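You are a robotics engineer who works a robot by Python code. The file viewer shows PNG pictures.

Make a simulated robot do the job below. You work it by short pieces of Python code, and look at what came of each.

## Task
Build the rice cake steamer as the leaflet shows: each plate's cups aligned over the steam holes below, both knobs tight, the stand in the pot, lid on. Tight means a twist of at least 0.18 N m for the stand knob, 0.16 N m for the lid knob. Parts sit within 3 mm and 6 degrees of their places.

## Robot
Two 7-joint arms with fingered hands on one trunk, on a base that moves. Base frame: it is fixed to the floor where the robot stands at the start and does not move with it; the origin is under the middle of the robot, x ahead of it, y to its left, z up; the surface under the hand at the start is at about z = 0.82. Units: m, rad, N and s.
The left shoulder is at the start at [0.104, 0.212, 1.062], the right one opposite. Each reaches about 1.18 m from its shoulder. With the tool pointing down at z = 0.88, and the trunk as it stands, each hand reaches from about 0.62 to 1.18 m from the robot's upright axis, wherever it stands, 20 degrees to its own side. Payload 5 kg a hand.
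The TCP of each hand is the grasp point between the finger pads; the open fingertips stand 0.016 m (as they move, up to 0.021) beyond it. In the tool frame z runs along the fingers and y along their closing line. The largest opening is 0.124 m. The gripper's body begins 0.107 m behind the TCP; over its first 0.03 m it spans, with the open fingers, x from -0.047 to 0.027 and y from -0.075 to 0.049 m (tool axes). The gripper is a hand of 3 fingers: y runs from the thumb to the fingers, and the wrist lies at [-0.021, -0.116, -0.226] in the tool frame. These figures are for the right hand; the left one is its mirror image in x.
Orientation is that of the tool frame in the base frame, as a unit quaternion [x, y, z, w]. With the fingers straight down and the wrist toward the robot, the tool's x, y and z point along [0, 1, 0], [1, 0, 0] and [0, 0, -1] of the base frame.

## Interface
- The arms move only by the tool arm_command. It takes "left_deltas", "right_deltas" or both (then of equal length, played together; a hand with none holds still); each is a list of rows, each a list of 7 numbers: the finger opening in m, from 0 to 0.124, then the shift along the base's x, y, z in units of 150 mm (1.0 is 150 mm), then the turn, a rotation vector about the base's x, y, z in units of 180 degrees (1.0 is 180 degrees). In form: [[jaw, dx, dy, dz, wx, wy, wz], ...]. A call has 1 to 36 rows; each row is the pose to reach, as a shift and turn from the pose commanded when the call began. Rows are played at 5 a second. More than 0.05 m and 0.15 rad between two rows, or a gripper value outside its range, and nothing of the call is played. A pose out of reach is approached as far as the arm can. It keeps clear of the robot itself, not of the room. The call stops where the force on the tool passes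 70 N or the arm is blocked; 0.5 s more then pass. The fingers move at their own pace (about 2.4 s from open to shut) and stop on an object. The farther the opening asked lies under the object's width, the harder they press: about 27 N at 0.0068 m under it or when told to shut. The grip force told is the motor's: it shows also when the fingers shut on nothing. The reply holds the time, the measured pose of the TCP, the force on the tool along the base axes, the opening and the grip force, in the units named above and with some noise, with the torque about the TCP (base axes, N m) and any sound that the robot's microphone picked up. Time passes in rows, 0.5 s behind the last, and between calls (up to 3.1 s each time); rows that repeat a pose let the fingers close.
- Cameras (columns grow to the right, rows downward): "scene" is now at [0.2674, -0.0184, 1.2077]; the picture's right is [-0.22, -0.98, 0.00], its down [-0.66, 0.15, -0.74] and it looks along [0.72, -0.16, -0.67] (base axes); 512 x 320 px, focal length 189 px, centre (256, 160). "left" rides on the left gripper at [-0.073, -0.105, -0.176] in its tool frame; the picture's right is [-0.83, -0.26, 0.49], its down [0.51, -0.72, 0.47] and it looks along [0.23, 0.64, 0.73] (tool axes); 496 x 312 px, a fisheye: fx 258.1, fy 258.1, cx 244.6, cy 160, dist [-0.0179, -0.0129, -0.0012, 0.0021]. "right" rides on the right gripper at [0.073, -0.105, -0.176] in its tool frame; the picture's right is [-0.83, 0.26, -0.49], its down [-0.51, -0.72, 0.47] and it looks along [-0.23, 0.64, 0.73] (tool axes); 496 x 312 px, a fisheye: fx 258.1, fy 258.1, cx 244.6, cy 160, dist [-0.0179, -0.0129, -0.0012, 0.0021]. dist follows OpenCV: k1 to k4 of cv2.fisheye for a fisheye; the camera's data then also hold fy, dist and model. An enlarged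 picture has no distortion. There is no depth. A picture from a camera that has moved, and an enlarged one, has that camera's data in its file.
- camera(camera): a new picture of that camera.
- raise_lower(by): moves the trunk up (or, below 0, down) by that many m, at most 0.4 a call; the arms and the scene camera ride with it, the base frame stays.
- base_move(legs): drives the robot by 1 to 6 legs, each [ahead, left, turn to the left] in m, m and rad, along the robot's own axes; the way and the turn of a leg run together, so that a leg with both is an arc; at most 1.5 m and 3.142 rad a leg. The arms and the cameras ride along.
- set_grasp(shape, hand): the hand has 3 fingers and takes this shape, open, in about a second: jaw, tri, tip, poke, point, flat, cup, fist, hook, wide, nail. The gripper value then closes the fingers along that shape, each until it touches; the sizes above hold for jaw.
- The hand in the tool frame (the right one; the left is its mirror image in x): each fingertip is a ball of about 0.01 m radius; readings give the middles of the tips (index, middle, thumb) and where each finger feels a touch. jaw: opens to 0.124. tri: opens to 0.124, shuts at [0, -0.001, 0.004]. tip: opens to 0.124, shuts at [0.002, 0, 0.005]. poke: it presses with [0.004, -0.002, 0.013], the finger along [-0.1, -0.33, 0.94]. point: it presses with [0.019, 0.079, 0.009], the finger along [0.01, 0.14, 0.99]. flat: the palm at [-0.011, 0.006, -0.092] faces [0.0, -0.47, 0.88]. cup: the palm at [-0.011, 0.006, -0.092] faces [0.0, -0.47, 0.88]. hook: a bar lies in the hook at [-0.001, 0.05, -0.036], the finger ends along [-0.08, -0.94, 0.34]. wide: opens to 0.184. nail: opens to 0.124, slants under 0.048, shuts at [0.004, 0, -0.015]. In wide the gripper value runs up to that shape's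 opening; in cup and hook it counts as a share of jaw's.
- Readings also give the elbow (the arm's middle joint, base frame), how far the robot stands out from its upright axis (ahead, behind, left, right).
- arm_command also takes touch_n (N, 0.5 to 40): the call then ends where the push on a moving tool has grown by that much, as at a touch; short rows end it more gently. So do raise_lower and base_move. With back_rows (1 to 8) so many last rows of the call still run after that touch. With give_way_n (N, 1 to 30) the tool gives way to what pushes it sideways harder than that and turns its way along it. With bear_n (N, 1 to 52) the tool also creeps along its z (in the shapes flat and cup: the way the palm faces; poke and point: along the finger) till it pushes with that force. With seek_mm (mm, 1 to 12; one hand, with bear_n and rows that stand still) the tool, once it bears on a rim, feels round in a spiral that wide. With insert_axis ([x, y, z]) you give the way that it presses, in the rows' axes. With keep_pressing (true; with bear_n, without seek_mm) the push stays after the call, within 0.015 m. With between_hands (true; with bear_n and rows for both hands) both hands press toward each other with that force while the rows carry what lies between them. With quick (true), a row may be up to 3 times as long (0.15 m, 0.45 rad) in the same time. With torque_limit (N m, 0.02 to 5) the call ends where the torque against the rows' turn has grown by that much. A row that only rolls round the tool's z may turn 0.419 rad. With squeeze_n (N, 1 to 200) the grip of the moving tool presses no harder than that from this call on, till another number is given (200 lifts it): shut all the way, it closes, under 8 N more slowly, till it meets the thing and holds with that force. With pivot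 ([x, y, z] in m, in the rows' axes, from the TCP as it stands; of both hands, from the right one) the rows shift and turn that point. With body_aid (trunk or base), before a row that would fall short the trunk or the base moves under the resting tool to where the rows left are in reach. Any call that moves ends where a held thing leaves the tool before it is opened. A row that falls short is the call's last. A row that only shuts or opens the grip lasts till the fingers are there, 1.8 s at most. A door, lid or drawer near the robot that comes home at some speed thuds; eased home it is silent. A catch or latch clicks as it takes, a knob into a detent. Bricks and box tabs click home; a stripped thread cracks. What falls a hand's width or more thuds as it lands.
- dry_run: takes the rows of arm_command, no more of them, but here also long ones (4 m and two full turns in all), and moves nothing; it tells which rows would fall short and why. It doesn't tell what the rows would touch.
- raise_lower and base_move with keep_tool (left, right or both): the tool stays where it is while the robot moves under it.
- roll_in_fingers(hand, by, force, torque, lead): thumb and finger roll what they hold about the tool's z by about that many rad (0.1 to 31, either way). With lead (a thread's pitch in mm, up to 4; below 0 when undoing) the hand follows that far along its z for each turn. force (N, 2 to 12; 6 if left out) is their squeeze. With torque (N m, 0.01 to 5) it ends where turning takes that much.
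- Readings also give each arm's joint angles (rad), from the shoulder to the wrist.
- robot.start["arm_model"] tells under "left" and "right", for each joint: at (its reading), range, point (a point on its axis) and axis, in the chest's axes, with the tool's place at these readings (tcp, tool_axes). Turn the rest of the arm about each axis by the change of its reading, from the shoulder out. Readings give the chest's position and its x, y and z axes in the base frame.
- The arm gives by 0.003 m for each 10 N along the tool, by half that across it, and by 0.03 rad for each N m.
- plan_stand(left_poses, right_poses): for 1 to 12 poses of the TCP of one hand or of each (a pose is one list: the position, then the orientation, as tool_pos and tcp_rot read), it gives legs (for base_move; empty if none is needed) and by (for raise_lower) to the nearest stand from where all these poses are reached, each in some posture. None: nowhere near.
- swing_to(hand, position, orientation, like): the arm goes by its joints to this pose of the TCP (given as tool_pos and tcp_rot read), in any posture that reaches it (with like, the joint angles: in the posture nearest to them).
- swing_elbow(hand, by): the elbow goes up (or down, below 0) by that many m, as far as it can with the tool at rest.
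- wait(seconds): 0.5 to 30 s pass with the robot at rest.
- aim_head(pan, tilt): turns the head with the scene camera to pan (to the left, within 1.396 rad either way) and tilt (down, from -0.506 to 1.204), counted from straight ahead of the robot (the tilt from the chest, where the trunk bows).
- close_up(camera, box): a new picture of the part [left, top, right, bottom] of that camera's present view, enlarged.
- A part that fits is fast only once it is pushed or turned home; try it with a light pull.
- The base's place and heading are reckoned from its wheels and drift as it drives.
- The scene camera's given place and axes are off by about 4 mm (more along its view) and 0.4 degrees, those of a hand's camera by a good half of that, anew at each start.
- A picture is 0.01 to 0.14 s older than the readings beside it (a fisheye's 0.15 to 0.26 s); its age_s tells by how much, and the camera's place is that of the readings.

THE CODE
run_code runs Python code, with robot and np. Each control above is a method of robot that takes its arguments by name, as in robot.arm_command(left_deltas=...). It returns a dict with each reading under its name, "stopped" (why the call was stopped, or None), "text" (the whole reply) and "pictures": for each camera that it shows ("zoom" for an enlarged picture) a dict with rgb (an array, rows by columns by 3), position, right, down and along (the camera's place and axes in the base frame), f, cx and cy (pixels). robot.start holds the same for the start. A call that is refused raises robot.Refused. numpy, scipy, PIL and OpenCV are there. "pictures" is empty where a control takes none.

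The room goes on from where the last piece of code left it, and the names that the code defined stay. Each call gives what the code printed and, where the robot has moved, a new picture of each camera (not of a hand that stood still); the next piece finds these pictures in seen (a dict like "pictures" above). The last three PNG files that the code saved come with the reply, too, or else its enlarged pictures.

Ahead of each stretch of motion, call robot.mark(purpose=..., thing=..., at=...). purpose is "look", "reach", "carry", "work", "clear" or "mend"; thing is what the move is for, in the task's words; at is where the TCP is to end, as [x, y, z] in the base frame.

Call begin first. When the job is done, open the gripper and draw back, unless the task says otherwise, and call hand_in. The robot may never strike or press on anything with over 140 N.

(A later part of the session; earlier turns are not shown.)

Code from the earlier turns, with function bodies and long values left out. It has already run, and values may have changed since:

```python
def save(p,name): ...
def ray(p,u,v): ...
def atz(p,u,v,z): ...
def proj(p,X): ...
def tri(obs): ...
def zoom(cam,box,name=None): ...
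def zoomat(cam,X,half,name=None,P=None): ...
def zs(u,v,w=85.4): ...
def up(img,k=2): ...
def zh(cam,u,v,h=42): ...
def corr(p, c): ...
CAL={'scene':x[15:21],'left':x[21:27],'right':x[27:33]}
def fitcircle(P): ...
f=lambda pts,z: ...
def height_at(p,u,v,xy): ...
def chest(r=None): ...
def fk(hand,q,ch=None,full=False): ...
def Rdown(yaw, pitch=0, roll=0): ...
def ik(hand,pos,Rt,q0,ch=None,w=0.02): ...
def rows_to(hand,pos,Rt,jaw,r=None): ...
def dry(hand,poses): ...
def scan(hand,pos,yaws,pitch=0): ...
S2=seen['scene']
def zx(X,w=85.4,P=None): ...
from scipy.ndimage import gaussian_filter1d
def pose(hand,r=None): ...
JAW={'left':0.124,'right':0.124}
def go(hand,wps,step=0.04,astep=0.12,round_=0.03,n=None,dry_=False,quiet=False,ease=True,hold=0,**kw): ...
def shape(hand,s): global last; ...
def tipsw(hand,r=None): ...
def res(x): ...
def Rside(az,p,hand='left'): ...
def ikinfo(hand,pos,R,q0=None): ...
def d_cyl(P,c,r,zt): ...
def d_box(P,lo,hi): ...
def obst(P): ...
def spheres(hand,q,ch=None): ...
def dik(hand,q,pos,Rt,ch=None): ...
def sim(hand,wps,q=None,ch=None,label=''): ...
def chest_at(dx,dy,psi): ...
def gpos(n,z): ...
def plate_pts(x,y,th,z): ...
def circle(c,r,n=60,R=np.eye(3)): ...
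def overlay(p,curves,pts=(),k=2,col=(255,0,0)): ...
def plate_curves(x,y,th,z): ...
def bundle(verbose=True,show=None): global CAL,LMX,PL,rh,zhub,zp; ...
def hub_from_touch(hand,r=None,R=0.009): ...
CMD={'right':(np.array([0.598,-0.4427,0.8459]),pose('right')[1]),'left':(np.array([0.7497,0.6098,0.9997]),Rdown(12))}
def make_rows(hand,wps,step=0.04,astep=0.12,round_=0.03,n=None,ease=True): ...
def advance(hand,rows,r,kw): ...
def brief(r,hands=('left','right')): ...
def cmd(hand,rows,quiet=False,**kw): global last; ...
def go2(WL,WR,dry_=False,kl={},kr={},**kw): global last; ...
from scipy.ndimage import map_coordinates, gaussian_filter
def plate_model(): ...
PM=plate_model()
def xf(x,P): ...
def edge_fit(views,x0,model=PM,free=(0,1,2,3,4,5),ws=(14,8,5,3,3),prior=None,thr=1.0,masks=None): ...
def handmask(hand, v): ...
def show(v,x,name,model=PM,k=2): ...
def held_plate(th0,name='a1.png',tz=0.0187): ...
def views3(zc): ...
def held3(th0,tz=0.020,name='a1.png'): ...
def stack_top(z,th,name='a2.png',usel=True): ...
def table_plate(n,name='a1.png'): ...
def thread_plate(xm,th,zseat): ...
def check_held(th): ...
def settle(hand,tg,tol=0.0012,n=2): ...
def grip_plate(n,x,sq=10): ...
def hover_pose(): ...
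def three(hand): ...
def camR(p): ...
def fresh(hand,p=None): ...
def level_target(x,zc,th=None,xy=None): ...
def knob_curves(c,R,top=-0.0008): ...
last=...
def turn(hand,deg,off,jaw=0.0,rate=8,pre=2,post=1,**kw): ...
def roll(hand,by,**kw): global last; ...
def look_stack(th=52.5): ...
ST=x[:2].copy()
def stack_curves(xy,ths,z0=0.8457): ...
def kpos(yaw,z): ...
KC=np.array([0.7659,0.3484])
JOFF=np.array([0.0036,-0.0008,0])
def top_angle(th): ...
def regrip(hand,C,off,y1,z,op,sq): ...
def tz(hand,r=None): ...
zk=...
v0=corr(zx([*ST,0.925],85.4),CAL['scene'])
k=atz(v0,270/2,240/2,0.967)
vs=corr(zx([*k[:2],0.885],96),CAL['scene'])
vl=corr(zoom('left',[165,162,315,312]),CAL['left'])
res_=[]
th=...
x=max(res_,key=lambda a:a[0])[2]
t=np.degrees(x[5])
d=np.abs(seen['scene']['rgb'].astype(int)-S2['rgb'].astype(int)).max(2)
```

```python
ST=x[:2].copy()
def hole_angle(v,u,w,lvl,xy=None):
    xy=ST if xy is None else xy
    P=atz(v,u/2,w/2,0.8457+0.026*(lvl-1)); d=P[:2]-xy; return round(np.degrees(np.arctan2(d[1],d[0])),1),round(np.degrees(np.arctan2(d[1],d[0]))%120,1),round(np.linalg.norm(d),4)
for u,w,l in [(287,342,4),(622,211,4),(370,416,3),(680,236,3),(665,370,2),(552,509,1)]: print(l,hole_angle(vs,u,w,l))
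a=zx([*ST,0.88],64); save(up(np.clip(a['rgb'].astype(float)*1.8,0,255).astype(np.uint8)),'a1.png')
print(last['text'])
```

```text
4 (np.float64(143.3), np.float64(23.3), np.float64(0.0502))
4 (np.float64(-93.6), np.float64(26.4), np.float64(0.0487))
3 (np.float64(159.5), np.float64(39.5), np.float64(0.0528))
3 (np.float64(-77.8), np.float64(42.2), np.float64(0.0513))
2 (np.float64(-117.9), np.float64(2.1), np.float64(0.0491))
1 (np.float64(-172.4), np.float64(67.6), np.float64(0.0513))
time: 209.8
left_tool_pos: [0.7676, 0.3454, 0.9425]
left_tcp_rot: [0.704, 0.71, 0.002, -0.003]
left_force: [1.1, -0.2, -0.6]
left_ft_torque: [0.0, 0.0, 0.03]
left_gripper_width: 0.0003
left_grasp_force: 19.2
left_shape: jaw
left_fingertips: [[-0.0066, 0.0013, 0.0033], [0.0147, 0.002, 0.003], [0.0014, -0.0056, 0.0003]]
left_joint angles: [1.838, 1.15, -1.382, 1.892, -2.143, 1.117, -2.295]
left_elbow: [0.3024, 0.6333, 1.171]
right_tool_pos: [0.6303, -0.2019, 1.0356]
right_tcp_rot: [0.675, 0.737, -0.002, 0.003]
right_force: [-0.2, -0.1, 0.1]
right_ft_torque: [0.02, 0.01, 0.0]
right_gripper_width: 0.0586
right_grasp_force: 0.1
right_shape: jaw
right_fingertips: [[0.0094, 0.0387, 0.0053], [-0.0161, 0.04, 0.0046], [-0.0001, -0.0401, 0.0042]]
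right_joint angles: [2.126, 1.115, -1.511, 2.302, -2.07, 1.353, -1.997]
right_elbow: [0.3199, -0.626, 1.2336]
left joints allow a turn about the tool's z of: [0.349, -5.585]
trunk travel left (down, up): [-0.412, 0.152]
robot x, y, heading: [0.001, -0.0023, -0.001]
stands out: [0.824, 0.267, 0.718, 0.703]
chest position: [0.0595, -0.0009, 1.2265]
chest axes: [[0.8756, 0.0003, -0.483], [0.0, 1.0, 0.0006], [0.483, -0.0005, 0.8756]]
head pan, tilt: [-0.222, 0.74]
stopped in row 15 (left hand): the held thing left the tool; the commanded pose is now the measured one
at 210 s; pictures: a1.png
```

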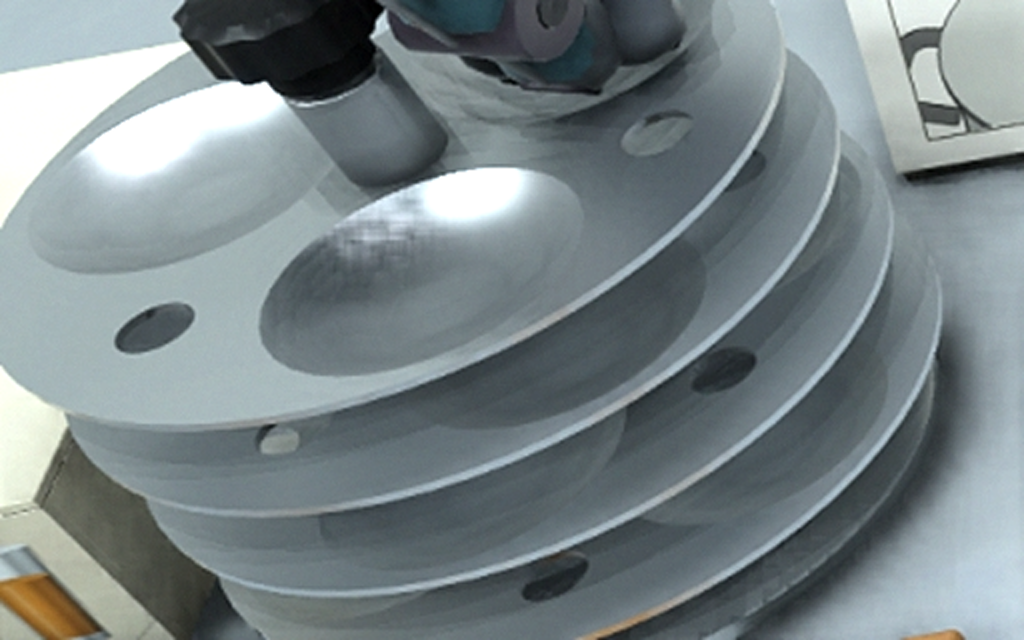

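```python
PT=np.array([0.019,0.0776,-0.001])   # middle of the pointing fingertip, to be read once the shape is taken
def fpose(az,lvl,rad,yaw=28,pitch=-15,z=None):
    R=Rdown(yaw,pitch); z=0.8448+0.026*(lvl-1) if z is None else z
    tip=np.r_[ST+rad*np.array([np.cos(np.radians(az)),np.sin(np.radians(az))]),z]
    return tip-R@PT,R
for yaw,pitch in [(28,-15),(35,-15),(22,-15)]:
    print(yaw,pitch)
    sim('right',[([0.60,0.15,1.04],Rdown(20,-10)),fpose(208,4,0.10,yaw,pitch,z=0.97),fpose(205,2,0.081,yaw,pitch),fpose(198,3,0.081,yaw,pitch),fpose(220,3,0.081,yaw,pitch),fpose(230,4,0.081,yaw,pitch),fpose(185,4,0.081,yaw,pitch)])
P,R=fpose(205,2,0.081); print(P,[P+R@np.array(c) for c in [[0,-0.065,-0.013],[-0.037,-0.065,-0.05],[-0.037,0.03,-0.013]]])
```

```text
28 -15
 [0.6  0.15 1.04] err 0.0000 dq 0.06 margin 0.18 j3 elbow [ 0.53 -0.36  1.24] q [ 2.11  0.39 -1.55  2.2  -2.34  1.5  -1.65] {}
 [0.606 0.284 0.949] err 0.0000 dq 0.05 margin 0.26 j4 elbow [ 0.55 -0.25  1.17] q [ 1.99  0.15 -1.68  1.99 -2.6   1.36 -1.64] {}
 [0.621 0.296 0.85 ] err 0.0000 dq 0.04 margin 0.11 j4 elbow [ 0.55 -0.23  1.12] q [ 1.88  0.12 -1.78  1.88 -2.75  1.27 -1.6 ] {'glass': 0.027, 'table': 0.056}
 [0.618 0.305 0.876] err 0.0000 dq 0.04 margin 0.15 j4 elbow [ 0.55 -0.23  1.13] q [ 1.91  0.1  -1.75  1.89 -2.71  1.3  -1.62] {'glass': 0.049}
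 [0.633 0.278 0.876] err 0.0000 dq 0.03 margin 0.15 j4 elbow [ 0.55 -0.25  1.13] q [ 1.92  0.16 -1.76  1.91 -2.71  1.26 -1.63] {'glass': 0.028}
 [0.643 0.268 0.902] err 0.0000 dq 0.05 margin 0.20 j4 elbow [ 0.55 -0.27  1.15] q [ 1.95  0.19 -1.73  1.92 -2.66  1.26 -1.66] {'glass': 0.036}
 [0.614 0.323 0.902] err 0.0000 dq 0.04 margin 0.20 j4 elbow [ 0.55 -0.21  1.15] q [ 1.94  0.06 -1.72  1.87 -2.67  1.32 -1.62] {'glass': 0.045}
35 -15
 [0.6  0.15 1.04] err 0.0000 dq 0.06 margin 0.18 j3 elbow [ 0.53 -0.36  1.24] q [ 2.11  0.39 -1.55  2.2  -2.34  1.5  -1.65] {}
 [0.613 0.277 0.949] err 0.0000 dq 0.05 margin 0.28 j4 elbow [ 0.55 -0.28  1.17] q [ 1.99  0.21 -1.67  2.   -2.58  1.23 -1.76] {}
 [0.628 0.29  0.85 ] err 0.0000 dq 0.04 margin 0.12 j4 elbow [ 0.54 -0.26  1.11] q [ 1.87  0.17 -1.76  1.88 -2.74  1.14 -1.73] {'glass': 0.022, 'table': 0.056}
 [0.624 0.299 0.876] err 0.0000 dq 0.04 margin 0.16 j4 elbow [ 0.55 -0.25  1.13] q [ 1.9   0.16 -1.74  1.89 -2.7   1.17 -1.73] {'glass': 0.04}
 [0.639 0.272 0.876] err 0.0000 dq 0.03 margin 0.17 j4 elbow [ 0.54 -0.28  1.13] q [ 1.91  0.22 -1.74  1.91 -2.69  1.13 -1.75] {'glass': 0.022}
 [0.649 0.262 0.902] err 0.0000 dq 0.05 margin 0.22 j4 elbow [ 0.55 -0.29  1.15] q [ 1.94  0.24 -1.72  1.92 -2.64  1.12 -1.78] {'glass': 0.029}
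 [0.621 0.317 0.902] err 0.0000 dq 0.04 margin 0.21 j4 elbow [ 0.55 -0.23  1.14] q [ 1.93  0.12 -1.71  1.88 -2.65  1.19 -1.74] {'glass': 0.04}
22 -15
 [0.6  0.15 1.04] err 0.0000 dq 0.06 margin 0.18 j3 elbow [ 0.53 -0.36  1.24] q [ 2.11  0.39 -1.55  2.2  -2.34  1.5  -1.65] {}
 [0.601 0.29  0.949] err 0.0000 dq 0.05 margin 0.26 j4 elbow [ 0.55 -0.22  1.18] q [ 2.    0.1  -1.68  1.98 -2.6   1.47 -1.55] {}
 [0.616 0.303 0.85 ] err 0.0000 dq 0.04 margin 0.12 j4 elbow [ 0.55 -0.21  1.12] q [ 1.89  0.07 -1.79  1.86 -2.74  1.38 -1.51] {'glass': 0.034, 'table': 0.056}
 [0.613 0.312 0.876] err 0.0000 dq 0.04 margin 0.16 j4 elbow [ 0.55 -0.2   1.13] q [ 1.92  0.05 -1.76  1.87 -2.7   1.4  -1.52] {'glass': 0.058}
 [0.628 0.285 0.876] err 0.0000 dq 0.03 margin 0.16 j4 elbow [ 0.55 -0.23  1.14] q [ 1.92  0.11 -1.77  1.9  -2.71  1.37 -1.53] {'glass': 0.036}
 [0.638 0.275 0.902] err 0.0000 dq 0.04 margin 0.20 j4 elbow [ 0.55 -0.24  1.15] q [ 1.96  0.14 -1.74  1.91 -2.66  1.37 -1.56] {'glass': 0.041}
 [0.609 0.33  0.902] err 0.0000 dq 0.04 margin 0.20 j4 elbow [ 0.55 -0.18  1.15] q [ 1.94  0.01 -1.73  1.85 -2.66  1.42 -1.53] {'glass': 0.053}
[0.6213 0.2963 0.8497] [array([0.5629, 0.2652, 0.8455]), array([0.5718, 0.228 , 0.8812]), array([0.6613, 0.2756, 0.8701])]
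at 210 s; pictures: none, as the robot has not moved
```

```python
robot.mark(purpose='mend',thing='plates',at=[0.60,0.335,0.85])
p0=CMD['left'][0]
r=go('left',[(p0+[0.001,-0.003,0.055],Rdown(2),0.0),([0.76,0.40,1.035],Rdown(10),0.045)],step=0.02,round_=0.012)
shape('right','point')
vs=corr(zx(pose('right')[0]+[0,0,0.05],130),CAL['scene']); save(overlay(vs,[],pts=tipsw('right')),'a1.png')
vs=corr(zx([*ST,0.885],90),CAL['scene']); vl=corr(zoom('left',[220,162,370,312]),CAL['left'])
x,n,N=edge_fit([vs,vl],np.r_[ST,0.9238,0,0,np.radians(26)],masks=[handmask('left',v) for v in (vs,vl)],ws=(14,8,5,3,3)); print(n,N,x[:3],np.degrees(x[3:]))
ST=x[:2].copy(); save(overlay(vs,stack_curves(ST,[67.6,2.5,41,np.degrees(x[5])])),'a2.png')
```

```text
t 213.1 stopped: None
left [0.7598 0.4002 1.0317] err [-0.2  0.2 -3.3] yaw/tilts [10.   0.   0.2] F [-0.1, -0.3, -0.1] T [-0.01, -0.02, 0.01] w 0.0443 g 0.0
   tips [[-0.0088, 0.0318, 0.0055], [0.016, 0.0319, 0.0049], [0.0007, -0.0331, 0.0029]] q [1.955, 1.208, -1.332, 1.887, -2.065, 1.281, -2.253] elbow [0.2805, 0.6463, 1.1982]
  > left joints allow a turn about the tool's z of: [0.524, -5.585]
t 214.7 stopped: None
right [ 0.6285 -0.2001  1.0374] err [-1.5 -0.1 -2.6] yaw/tilts [ 5.  -0.2 -0.5] F [-0.7, 0.6, -0.3] T [0.0, -0.01, 0.03] w 0.0003 g 0.1
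   tips [[0.0188, 0.0794, -0.0015], [-0.0144, -0.01, -0.0643], [0.023, 0.0396, -0.0328]] q [2.129, 1.115, -1.51, 2.302, -2.068, 1.354, -1.997] elbow [0.3194, -0.623, 1.2321]
555 723 [0.7512 0.3831 0.9244] [-0.0595  0.1564 24.9664]
at 215 s; pictures: scene, right, left, a1.png, a2.png
```

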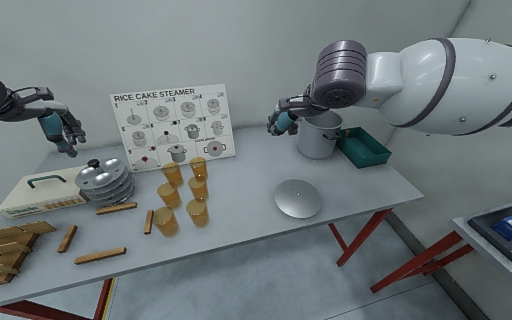

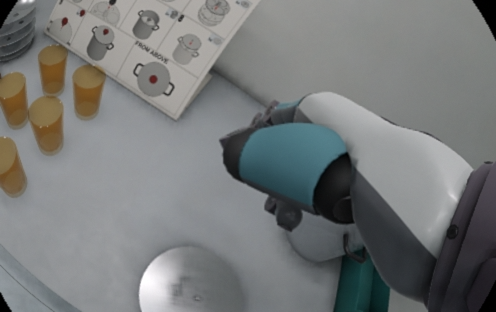

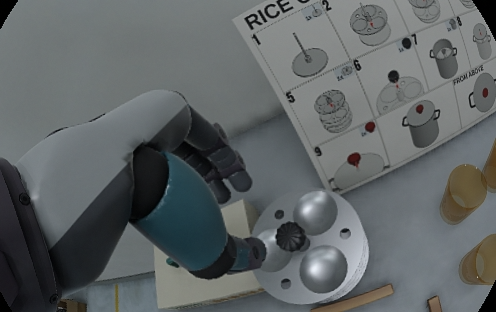

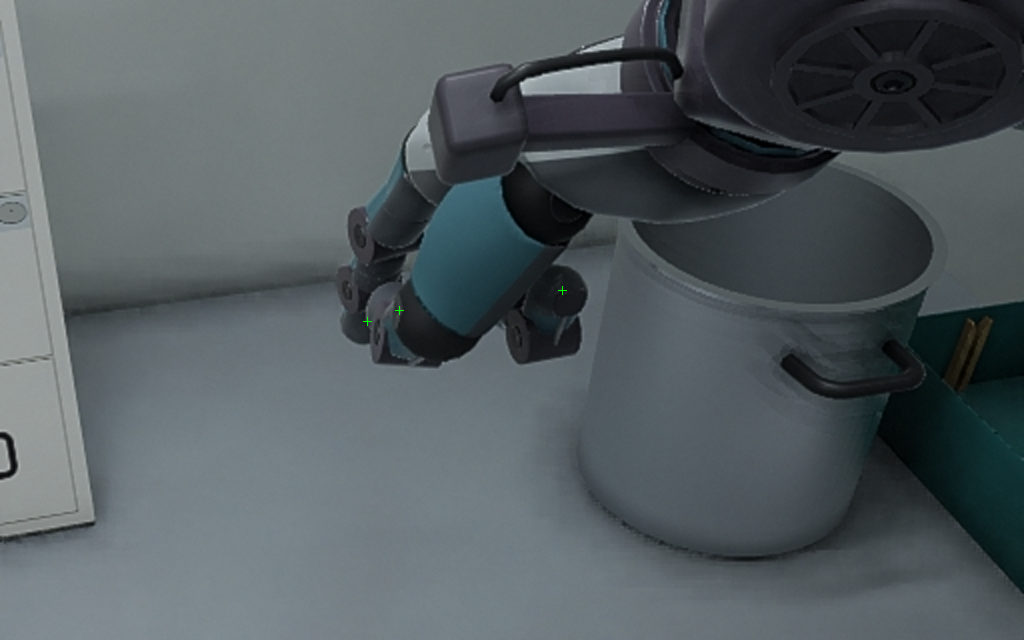

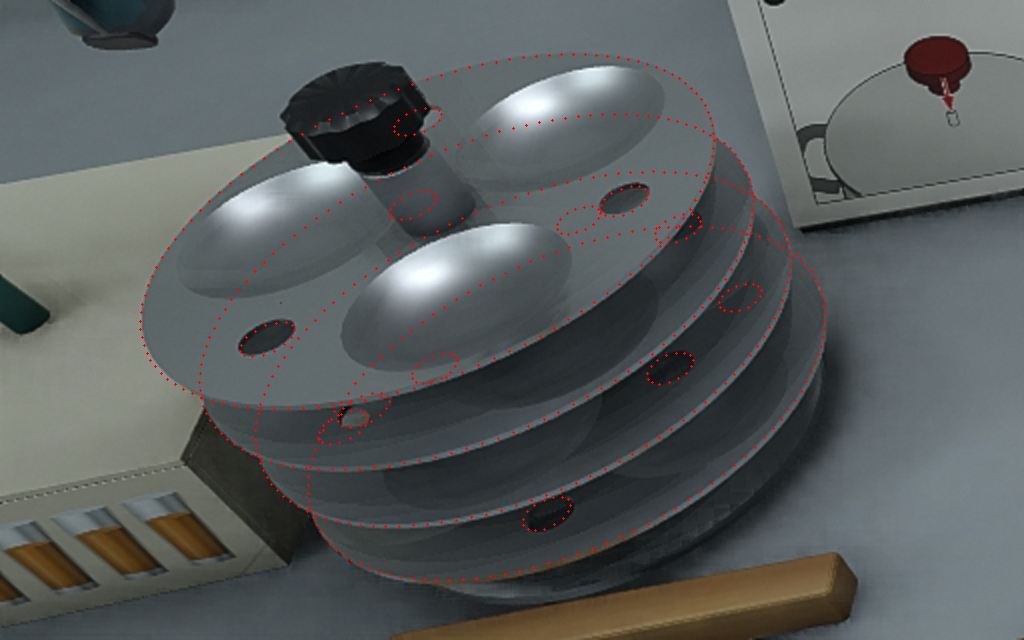

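```python
PT=np.array([0.0188,0.0794,-0.0015]); JAW['right']=0.0
ZL=[0.8462+0.026*i for i in range(4)]
def plate_angles(views,guess,span=12,masks=None,xy=None,verbose=True):
    xy=ST if xy is None else xy; P,T,tag=PM; sel=(tag==1)|(tag==2); P=P[sel]; T=T[sel]; wt=np.where(tag[sel]==1,1.0,0.7)
    G=[gaussian_filter(np.log(v['rgb'].astype(float).mean(2)+8),1.0) for v in views]; out=[]
    for l in range(4):
        ths=np.arange(-span,span+.01,0.25)+guess[l]; sc=[]
        for th in ths:
            x=np.r_[xy,ZL[l],0,0,np.radians(th)]; X=xf(x,P); X2=xf(x,P+T*1e-4); s=0
            for iv,(v,g) in enumerate(zip(views,G)):
                ok=np.ones(len(X),bool); o=v['position']
                for m in range(l+1,4):
                    for dz,rr in [(0,0.0725),(-0.003,0.0725)]:
                        t=(ZL[m]+dz-X[:,2])/(o[2]-X[:,2]); Q=X[:,:2]+t[:,None]*(o[:2]-X[:,:2]); ok&=np.linalg.norm(Q-xy,axis=1)>rr
                uv=proj(v,X); t=proj(v,X2)-uv; t/=np.linalg.norm(t,axis=1)[:,None]; nr=np.c_[-t[:,1],t[:,0]]
                ok&=(uv[:,0]>3)&(uv[:,0]<g.shape[1]-3)&(uv[:,1]>3)&(uv[:,1]<g.shape[0]-3)
                if masks and masks[iv] is not None: ok&=masks[iv](uv,X)
                a=uv+nr*1.2; b=uv-nr*1.2
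                d=np.abs(map_coordinates(g,[a[:,1]-.5,a[:,0]-.5],order=1,mode='nearest')-map_coordinates(g,[b[:,1]-.5,b[:,0]-.5],order=1,mode='nearest'))
                s+=((np.minimum(d,0.2)-0.015)*wt)[ok].sum()
            sc.append(s)
        sc=gaussian_filter1d(np.array(sc),2); out.append(ths[sc.argmax()])
        if verbose: print('  plate',l+1,round(out[-1],1),'score',round(sc.max(),2),'median',round(np.median(sc),2))
    return out
vs=corr(zx([*ST,0.885],90),CAL['scene'])
xs4,n,N=edge_fit([vs],np.r_[ST,ZL[3],0,0,np.radians(25)],free=(0,1,5)); print(xs4,n,N)
TH=plate_angles([vs],[67.6,2.5,41,25],xy=xs4[:2])
def fpose(az,lvl,rad,yaw=18,pitch=-13,z=None):
    R=Rdown(yaw,pitch); z=ZL[lvl-1]-0.001 if z is None else z
    tip=np.r_[ST+rad*np.array([np.cos(np.radians(az)),np.sin(np.radians(az))]),z]
    return tip-R@PT,R
W=[([0.585,0.15,1.04],Rdown(16,-8),0.0),fpose(190,4,0.105,z=0.99),fpose(188,2,0.092,z=0.90),fpose(188,2,0.088)]
sim('right',W)
go('right',W,round_=0.025,dry_=True);
```

```text
[0.7516 0.383  0.9242 0.     0.     0.4361] 300 370
  plate 1 68.4 score 3.79 median 1.88
  plate 2 2.2 score 5.16 median 1.67
  plate 3 41.2 score 4.94 median 1.84
  plate 4 25.0 score 22.69 median 5.69
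 [0.585 0.15  1.04 ] err 0.0000 dq 0.07 margin 0.18 j3 elbow [ 0.54 -0.35  1.24] q [ 2.13  0.36 -1.54  2.2  -2.29  1.57 -1.58] {}
 [0.58  0.323 0.971] err 0.0000 dq 0.05 margin 0.34 j3 elbow [ 0.55 -0.17  1.2 ] q [ 2.05 -0.01 -1.66  1.92 -2.5   1.56 -1.48] {}
 [0.593 0.329 0.881] err 0.0000 dq 0.03 margin 0.24 j4 elbow [ 0.55 -0.17  1.15] q [ 1.95 -0.02 -1.78  1.85 -2.62  1.48 -1.44] {}
 [0.597 0.329 0.852] err 0.0000 dq 0.04 margin 0.20 j4 elbow [ 0.55 -0.16  1.14] q [ 1.92 -0.03 -1.81  1.82 -2.66  1.45 -1.43] {}
20 rows: every row is in reach
right fingertips at the last pose, as now bent (base frame): [[0.663, 0.37, 0.868], [0.577, 0.308, 0.909], [0.619, 0.36, 0.89]]
at 215 s; pictures: scene, 323_zoom.png
```

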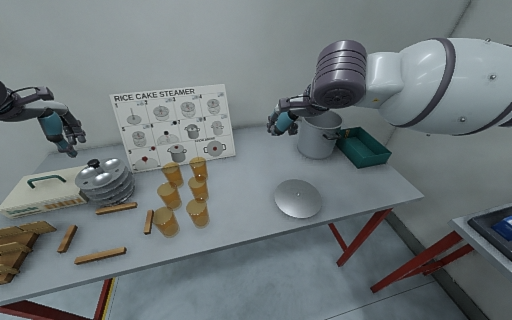

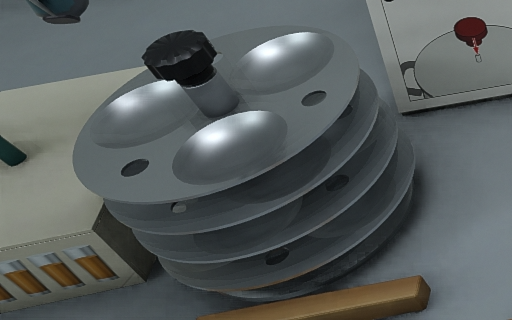

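```python
r=go('right',W,round_=0.025)
def tip_now():
    pp,RR=fresh('right'); t=pp+RR@np.array(last['right_fingertips'][0]); d=t[:2]-ST
    print('tip r %.4f az %.1f z %.4f'%(np.linalg.norm(d),np.degrees(np.arctan2(d[1],d[0]))%360,t[2])); return t
def stack_views():
    V=[corr(zx([*ST,0.885],90),CAL['scene'])]
    for h in ['left','right']:
        P=robot.camera(camera=h)['pictures'][h]; uv=proj(P,np.vstack([circle([*ST,z],0.074) for z in (0.84,0.93)])); lo=uv.min(0); hi=uv.max(0)
        V.append(corr(zoom(h,[max(lo[0],0),max(lo[1],0),min(hi[0],496),min(hi[1],312)]),CAL[h]))
    return V
t=tip_now(); V=stack_views()
for v,nm in zip(V,['a1.png','a2.png','a3.png']): save(overlay(v,stack_curves(ST,TH,ZL[0]),pts=[t]),nm)
```

```text
t 219.1 stopped: None
right [0.5953 0.3299 0.8484] err [-1.3  0.7 -3.5] yaw/tilts [ 18.5 -12.7   3.5] F [-0.8, 0.1, 0.8] T [0.0, 0.0, 0.04] w 0.1191 g 0.1
   tips [[0.0187, 0.0781, 0.0], [-0.0128, -0.0083, -0.0705], [0.0237, 0.0373, -0.0326]] q [1.915, -0.031, -1.819, 1.813, -2.672, 1.454, -1.429] elbow [0.5443, -0.1619, 1.1309]
  > right joints allow a turn about the tool's z of: [5.411, -1.396]
tip r 0.0900 az 188.6 z 0.8656
at 219 s; pictures: scene, right, a1.png, a2.png, a3.png
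```

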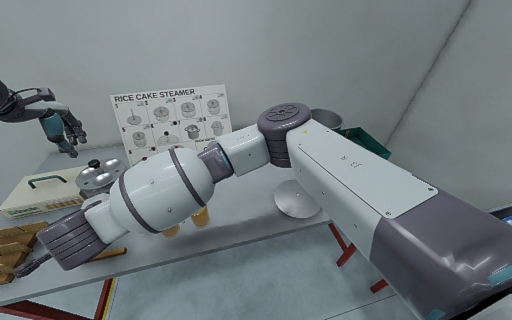

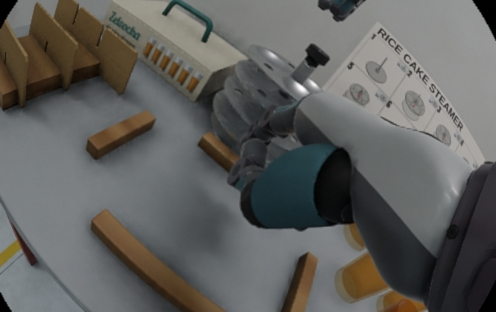

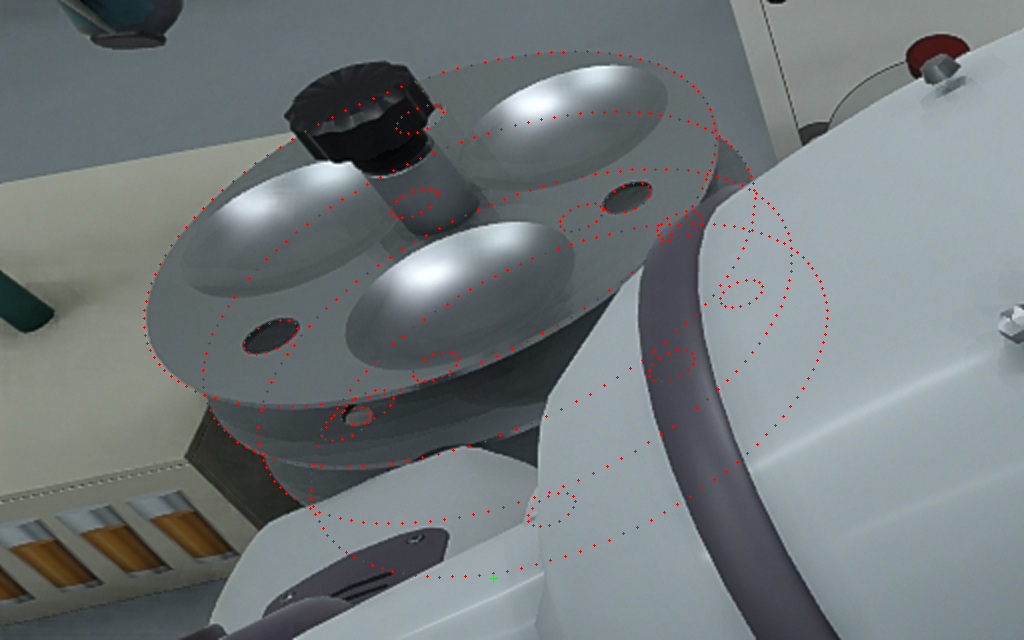

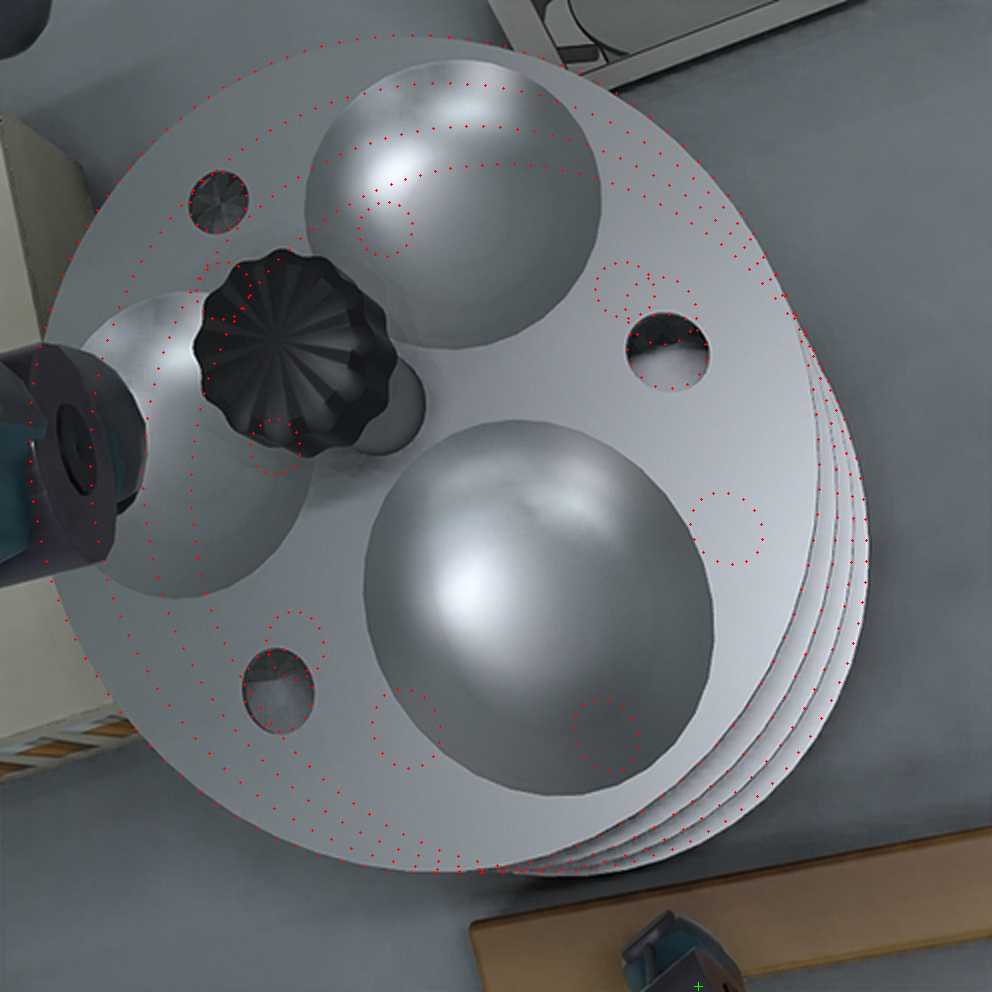

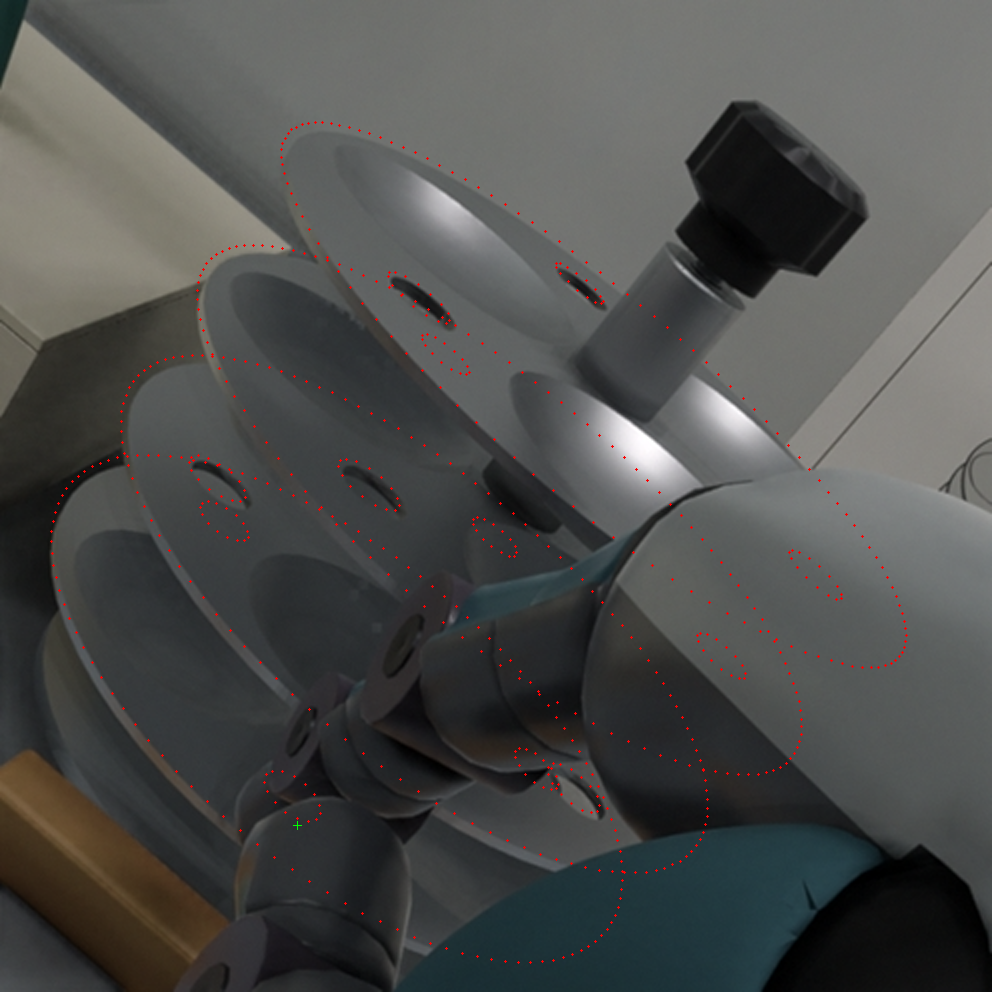

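```python
def tipxyz(az,rad,z): return np.r_[ST+rad*np.array([np.cos(np.radians(az)),np.sin(np.radians(az))]),z]
TOFF=CMD['right'][0]-t
def tip_go(pts,**kw): return go('right',[(p+TOFF,None,0.0) for p in pts],**kw)
r=tip_go([tipxyz(188,0.086,0.8705)],n=3,ease=False,quiet=True); t=tip_now()
r=tip_go([tipxyz(188,0.077,0.8705)],step=0.001,ease=False,touch_n=1.2); t=tip_now()
```

```text
tip r 0.0852 az 187.0 z 0.8713
t 222.3 stopped: stopped in row 9 (right hand): the force on the tool changed by as much as was asked; the commanded pose now lies on the row's line, as far along as the tool got
right [0.6066 0.3307 0.855 ] err [0. 0. 0.] yaw/tilts [ 18.5 -12.8   3.7] F [-1.0, 0.5, -0.4] T [0.0, 0.02, 0.0] w 0.1191 g 0.0
   tips [[0.0186, 0.0773, 0.0003], [-0.0128, -0.0083, -0.0705], [0.0237, 0.0373, -0.0326]] q [1.923, -0.03, -1.81, 1.794, -2.66, 1.435, -1.445] elbow [0.5445, -0.1624, 1.1386]
  > right_touch: [[0.0145, 0.0867, 0.0025], -, -]
  > right joints allow a turn about the tool's z of: [2.967, -1.222]
  > stopped in row 9 (right hand): the force on the tool changed by as much as was asked; the commanded pose now lies on the row's line, as far along as the tool got
tip r 0.0795 az 188.3 z 0.8713
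at 222 s; pictures: scene, right
```

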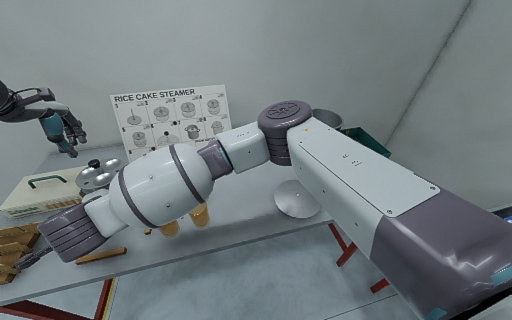

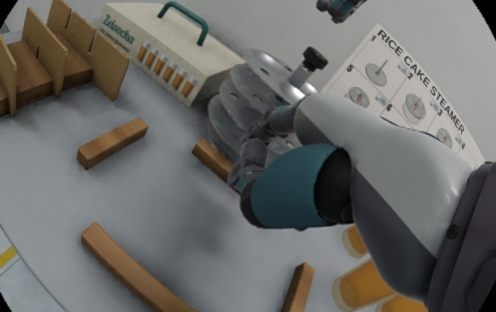

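```python
def visible(v,X,l,xy):
    ok=np.ones(len(X),bool); o=v['position']
    for m in range(l+1,4):
        for dz in (0,-0.003):
            t=(ZL[m]+dz-X[:,2])/(o[2]-X[:,2]); Q=X[:,:2]+t[:,None]*(o[:2]-X[:,:2]); ok&=np.linalg.norm(Q-xy,axis=1)>0.0725
    return ok
def pointmask(v):
    pp,RR=fresh('right'); tips=np.array(last['right_fingertips'])
    segs=[(tips[0],[0.012,0.06,-0.09],0.014),(tips[2],[0.02,-0.01,-0.05],0.016),([0.02,-0.01,-0.05],[0,-0.05,-0.1],0.028),([0.0,0.045,-0.1],[-0.015,-0.1,-0.2],0.04),([-0.015,0.04,-0.09],[-0.015,0.02,-0.04],0.015),([-0.02,-0.116,-0.226],[-0.02,-0.13,-0.25],0.07)]
    Sx=np.array([pp+RR@(np.array(a)+(np.array(b)-a)*t) for a,b,_ in segs for t in np.linspace(0,1,10)]); rad=np.repeat([c for _,_,c in segs],10); o=v['position']
    def m(uv,X):
        d=X-o; L=np.linalg.norm(d,axis=1); d/=L[:,None]; w=Sx-o; t=d@w.T; dist=np.sqrt(np.maximum((w**2).sum(1)[None]-t**2,0))
        return ~((dist<rad[None])&(t<L[:,None])&(t>0.03)).any(1)
    return m
def align_view(v,TH,mask,xy=None):
    # shift the view so that the stack's rims fit; returns the shifted view
    xy=ST if xy is None else xy; Ps=[];Ts=[]
    for l in range(4):
        sel=(PM[2]==0)|((l==3)&(PM[2]>=3)); x=np.r_[xy,ZL[l],0,0,np.radians(TH[l])]; X=xf(x,PM[0][sel]); T=xf(x,PM[0][sel]+PM[1][sel])-X
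        ok=visible(v,X,l,xy); Ps.append(X[ok]-[*xy,0.885]); Ts.append(T[ok])
    M=(np.vstack(Ps),np.vstack(Ts),None)
    x,n,N=edge_fit([v],np.r_[xy,0.885,0,0,0],model=M,free=(0,1,2),masks=[mask],ws=(8,5,3,3),thr=0.6)
    d=x[:3]-[*xy,0.885]; w=dict(v); w['position']=v['position']-d; return w,d
def measure(TH,span=8):
    global ST
    V=stack_views()
    x,n,N=edge_fit([V[1]],np.r_[ST,ZL[3],0,0,np.radians(TH[3])],free=(0,1,2,5),masks=[handmask('left',V[1])],ws=(25,14,8,5,3,3)); print('top from left cam',x[:3],round(np.degrees(x[5]),1),n,N)
    ST=x[:2].copy(); TH=list(TH); TH[3]=np.degrees(x[5])
    m=pointmask(V[2]); w,d=align_view(V[2],TH,m); print('shift',d)
    T2=plate_angles([w],TH,span=span,masks=[m])
    save(overlay(w,stack_curves(ST,T2,ZL[0])),'a1.png'); save(overlay(V[1],[xf(x,PM[0])]),'a2.png'); return T2
print(measure(TH))
def sweep(daz,press=0.0004,step=1.5):
    t=tip_now(); d=t[:2]-ST; r0=np.linalg.norm(d); a0=np.degrees(np.arctan2(d[1],d[0])); n=max(int(abs(daz)/step),2)
    c=CMD['right'][0]; rows=[[0.0]+[float(v) for v in (tipxyz(a0+daz*k/n,r0-press*min(1,2*k/n),t[2])-t)/0.15]+[0,0,0] for k in range(1,n+1)]
    r=cmd('right',rows); tip_now()
sweep(5.2)
TH=measure([68.4,8,47,31])
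```

```text
top from left cam [0.7522 0.3837 0.923 ] 25.7 287 358
shift [-0.0047 -0.0024  0.0026]
  plate 1 66.4 score 0.6 median 0.15
  plate 2 -2.0 score 3.77 median 2.23
  plate 3 38.0 score 3.2 median 1.46
  plate 4 24.5 score 9.36 median 5.82
[np.float64(66.35), np.float64(-2.0), np.float64(38.0), np.float64(24.463506409233496)]
tip r 0.0806 az 188.6 z 0.8713
t 223.2 stopped: None
right [0.6092 0.3237 0.8536] err [ 0.8  0.1 -1.4] yaw/tilts [ 18.5 -12.8   3.7] F [-0.2, -0.1, 0.5] T [0.01, -0.04, 0.02] w 0.0 g 0.0
   tips [[0.0189, 0.0782, -0.0003], [-0.0128, -0.0083, -0.0705], [0.0237, 0.0373, -0.0326]] q [1.927, -0.014, -1.812, 1.806, -2.662, 1.431, -1.445] elbow [0.5468, -0.1718, 1.1403]
  > right_touch: [[0.0188, 0.0862, 0.0022], -, -]
  > right joints allow a turn about the tool's z of: [2.967, -1.222]
tip r 0.0785 az 193.2 z 0.8708
top from left cam [0.7523 0.3836 0.9228] 25.6 293 357
shift [-0.0034 -0.0038  0.0016]
  plate 1 67.2 score 1.11 median 0.14
  plate 2 2.2 score 2.19 median 0.45
  plate 3 39.0 score 3.06 median 0.25
  plate 4 24.6 score 9.67 median 6.16
at 223 s; pictures: scene, right, a1.png, a2.png
```

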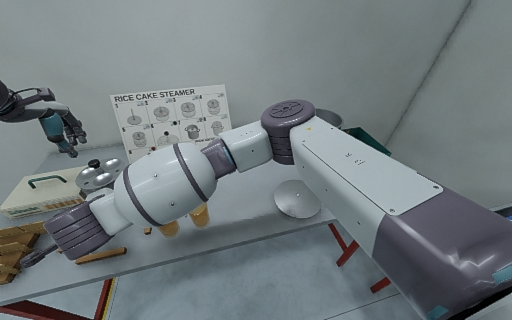

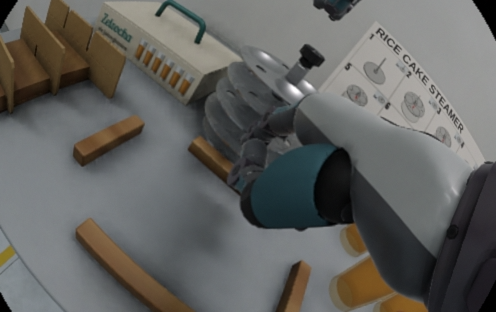

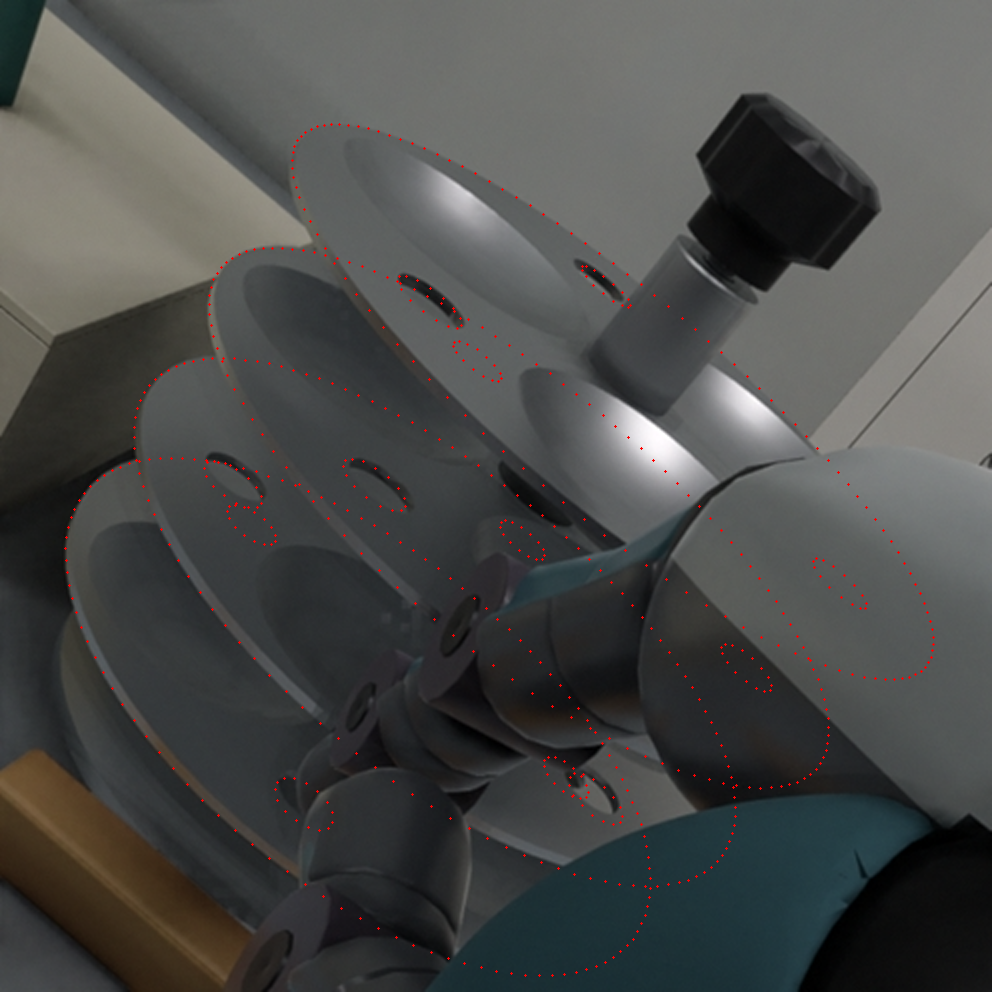

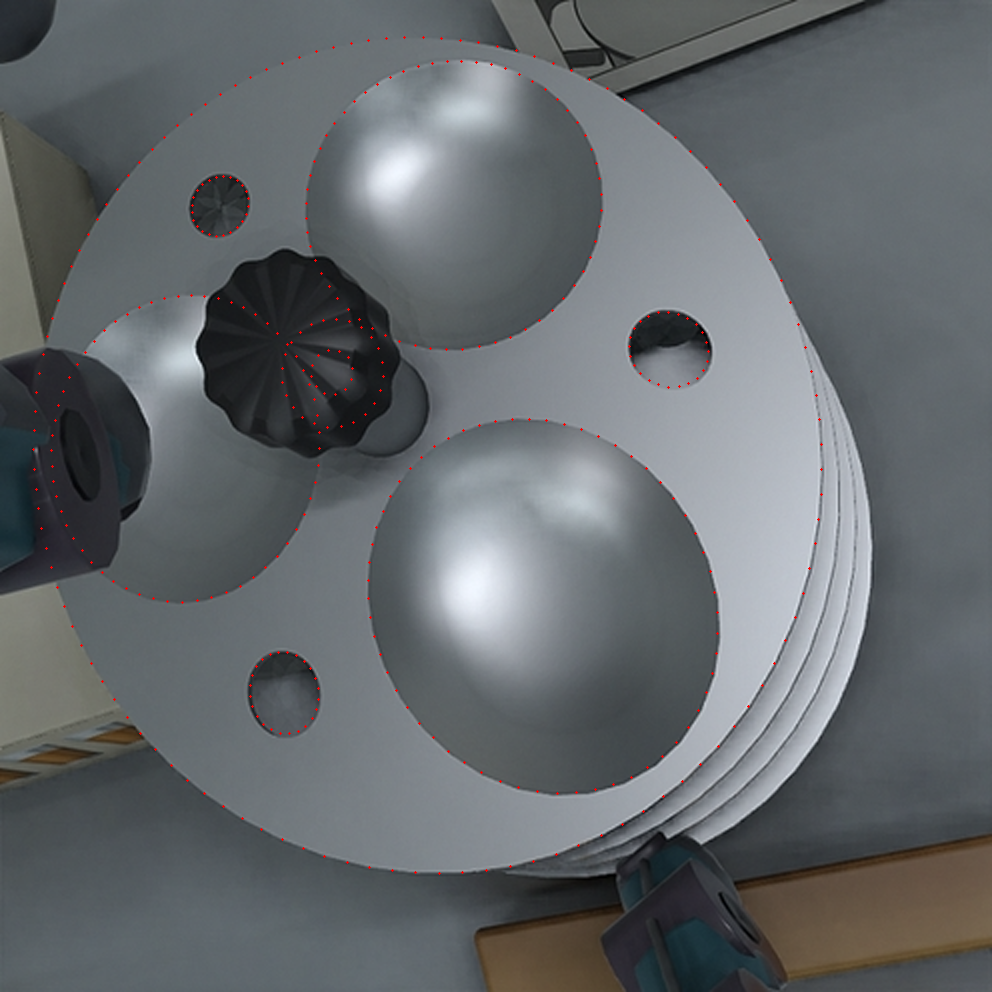

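```python
V2=stack_views()
def two_holes(v,a,b,l,a0):
    A=atz(v,a[0]/2,a[1]/2,ZL[l-1]); B=atz(v,b[0]/2,b[1]/2,ZL[l-1]); d=B-A
    return round(np.degrees(np.arctan2(d[1],d[0]))-a0,1)%120, round(np.linalg.norm(d),4)
print('before P2',two_holes(V[2],(221,485),(578,795),2,150),'P4',two_holes(V[2],(581,288),(421,303),4,150))
print('after P2',two_holes(V2[2],(236,477),(593,790),2,150),'P4',two_holes(V2[2],(599,280),(432,301),4,150))
g=lambda v:up(np.clip(v['rgb'].astype(float)*1.7,0,255).astype(np.uint8))
save(g(V[2]),'a1.png'); save(g(V2[2]),'a2.png')
```

```text
before P2 (np.float64(2.3000000000000114), np.float64(0.0865)) P4 (np.float64(25.0), np.float64(0.0859))
after P2 (np.float64(1.5), np.float64(0.0875)) P4 (np.float64(25.8), np.float64(0.0875))
at 223 s; pictures: a1.png, a2.png
```

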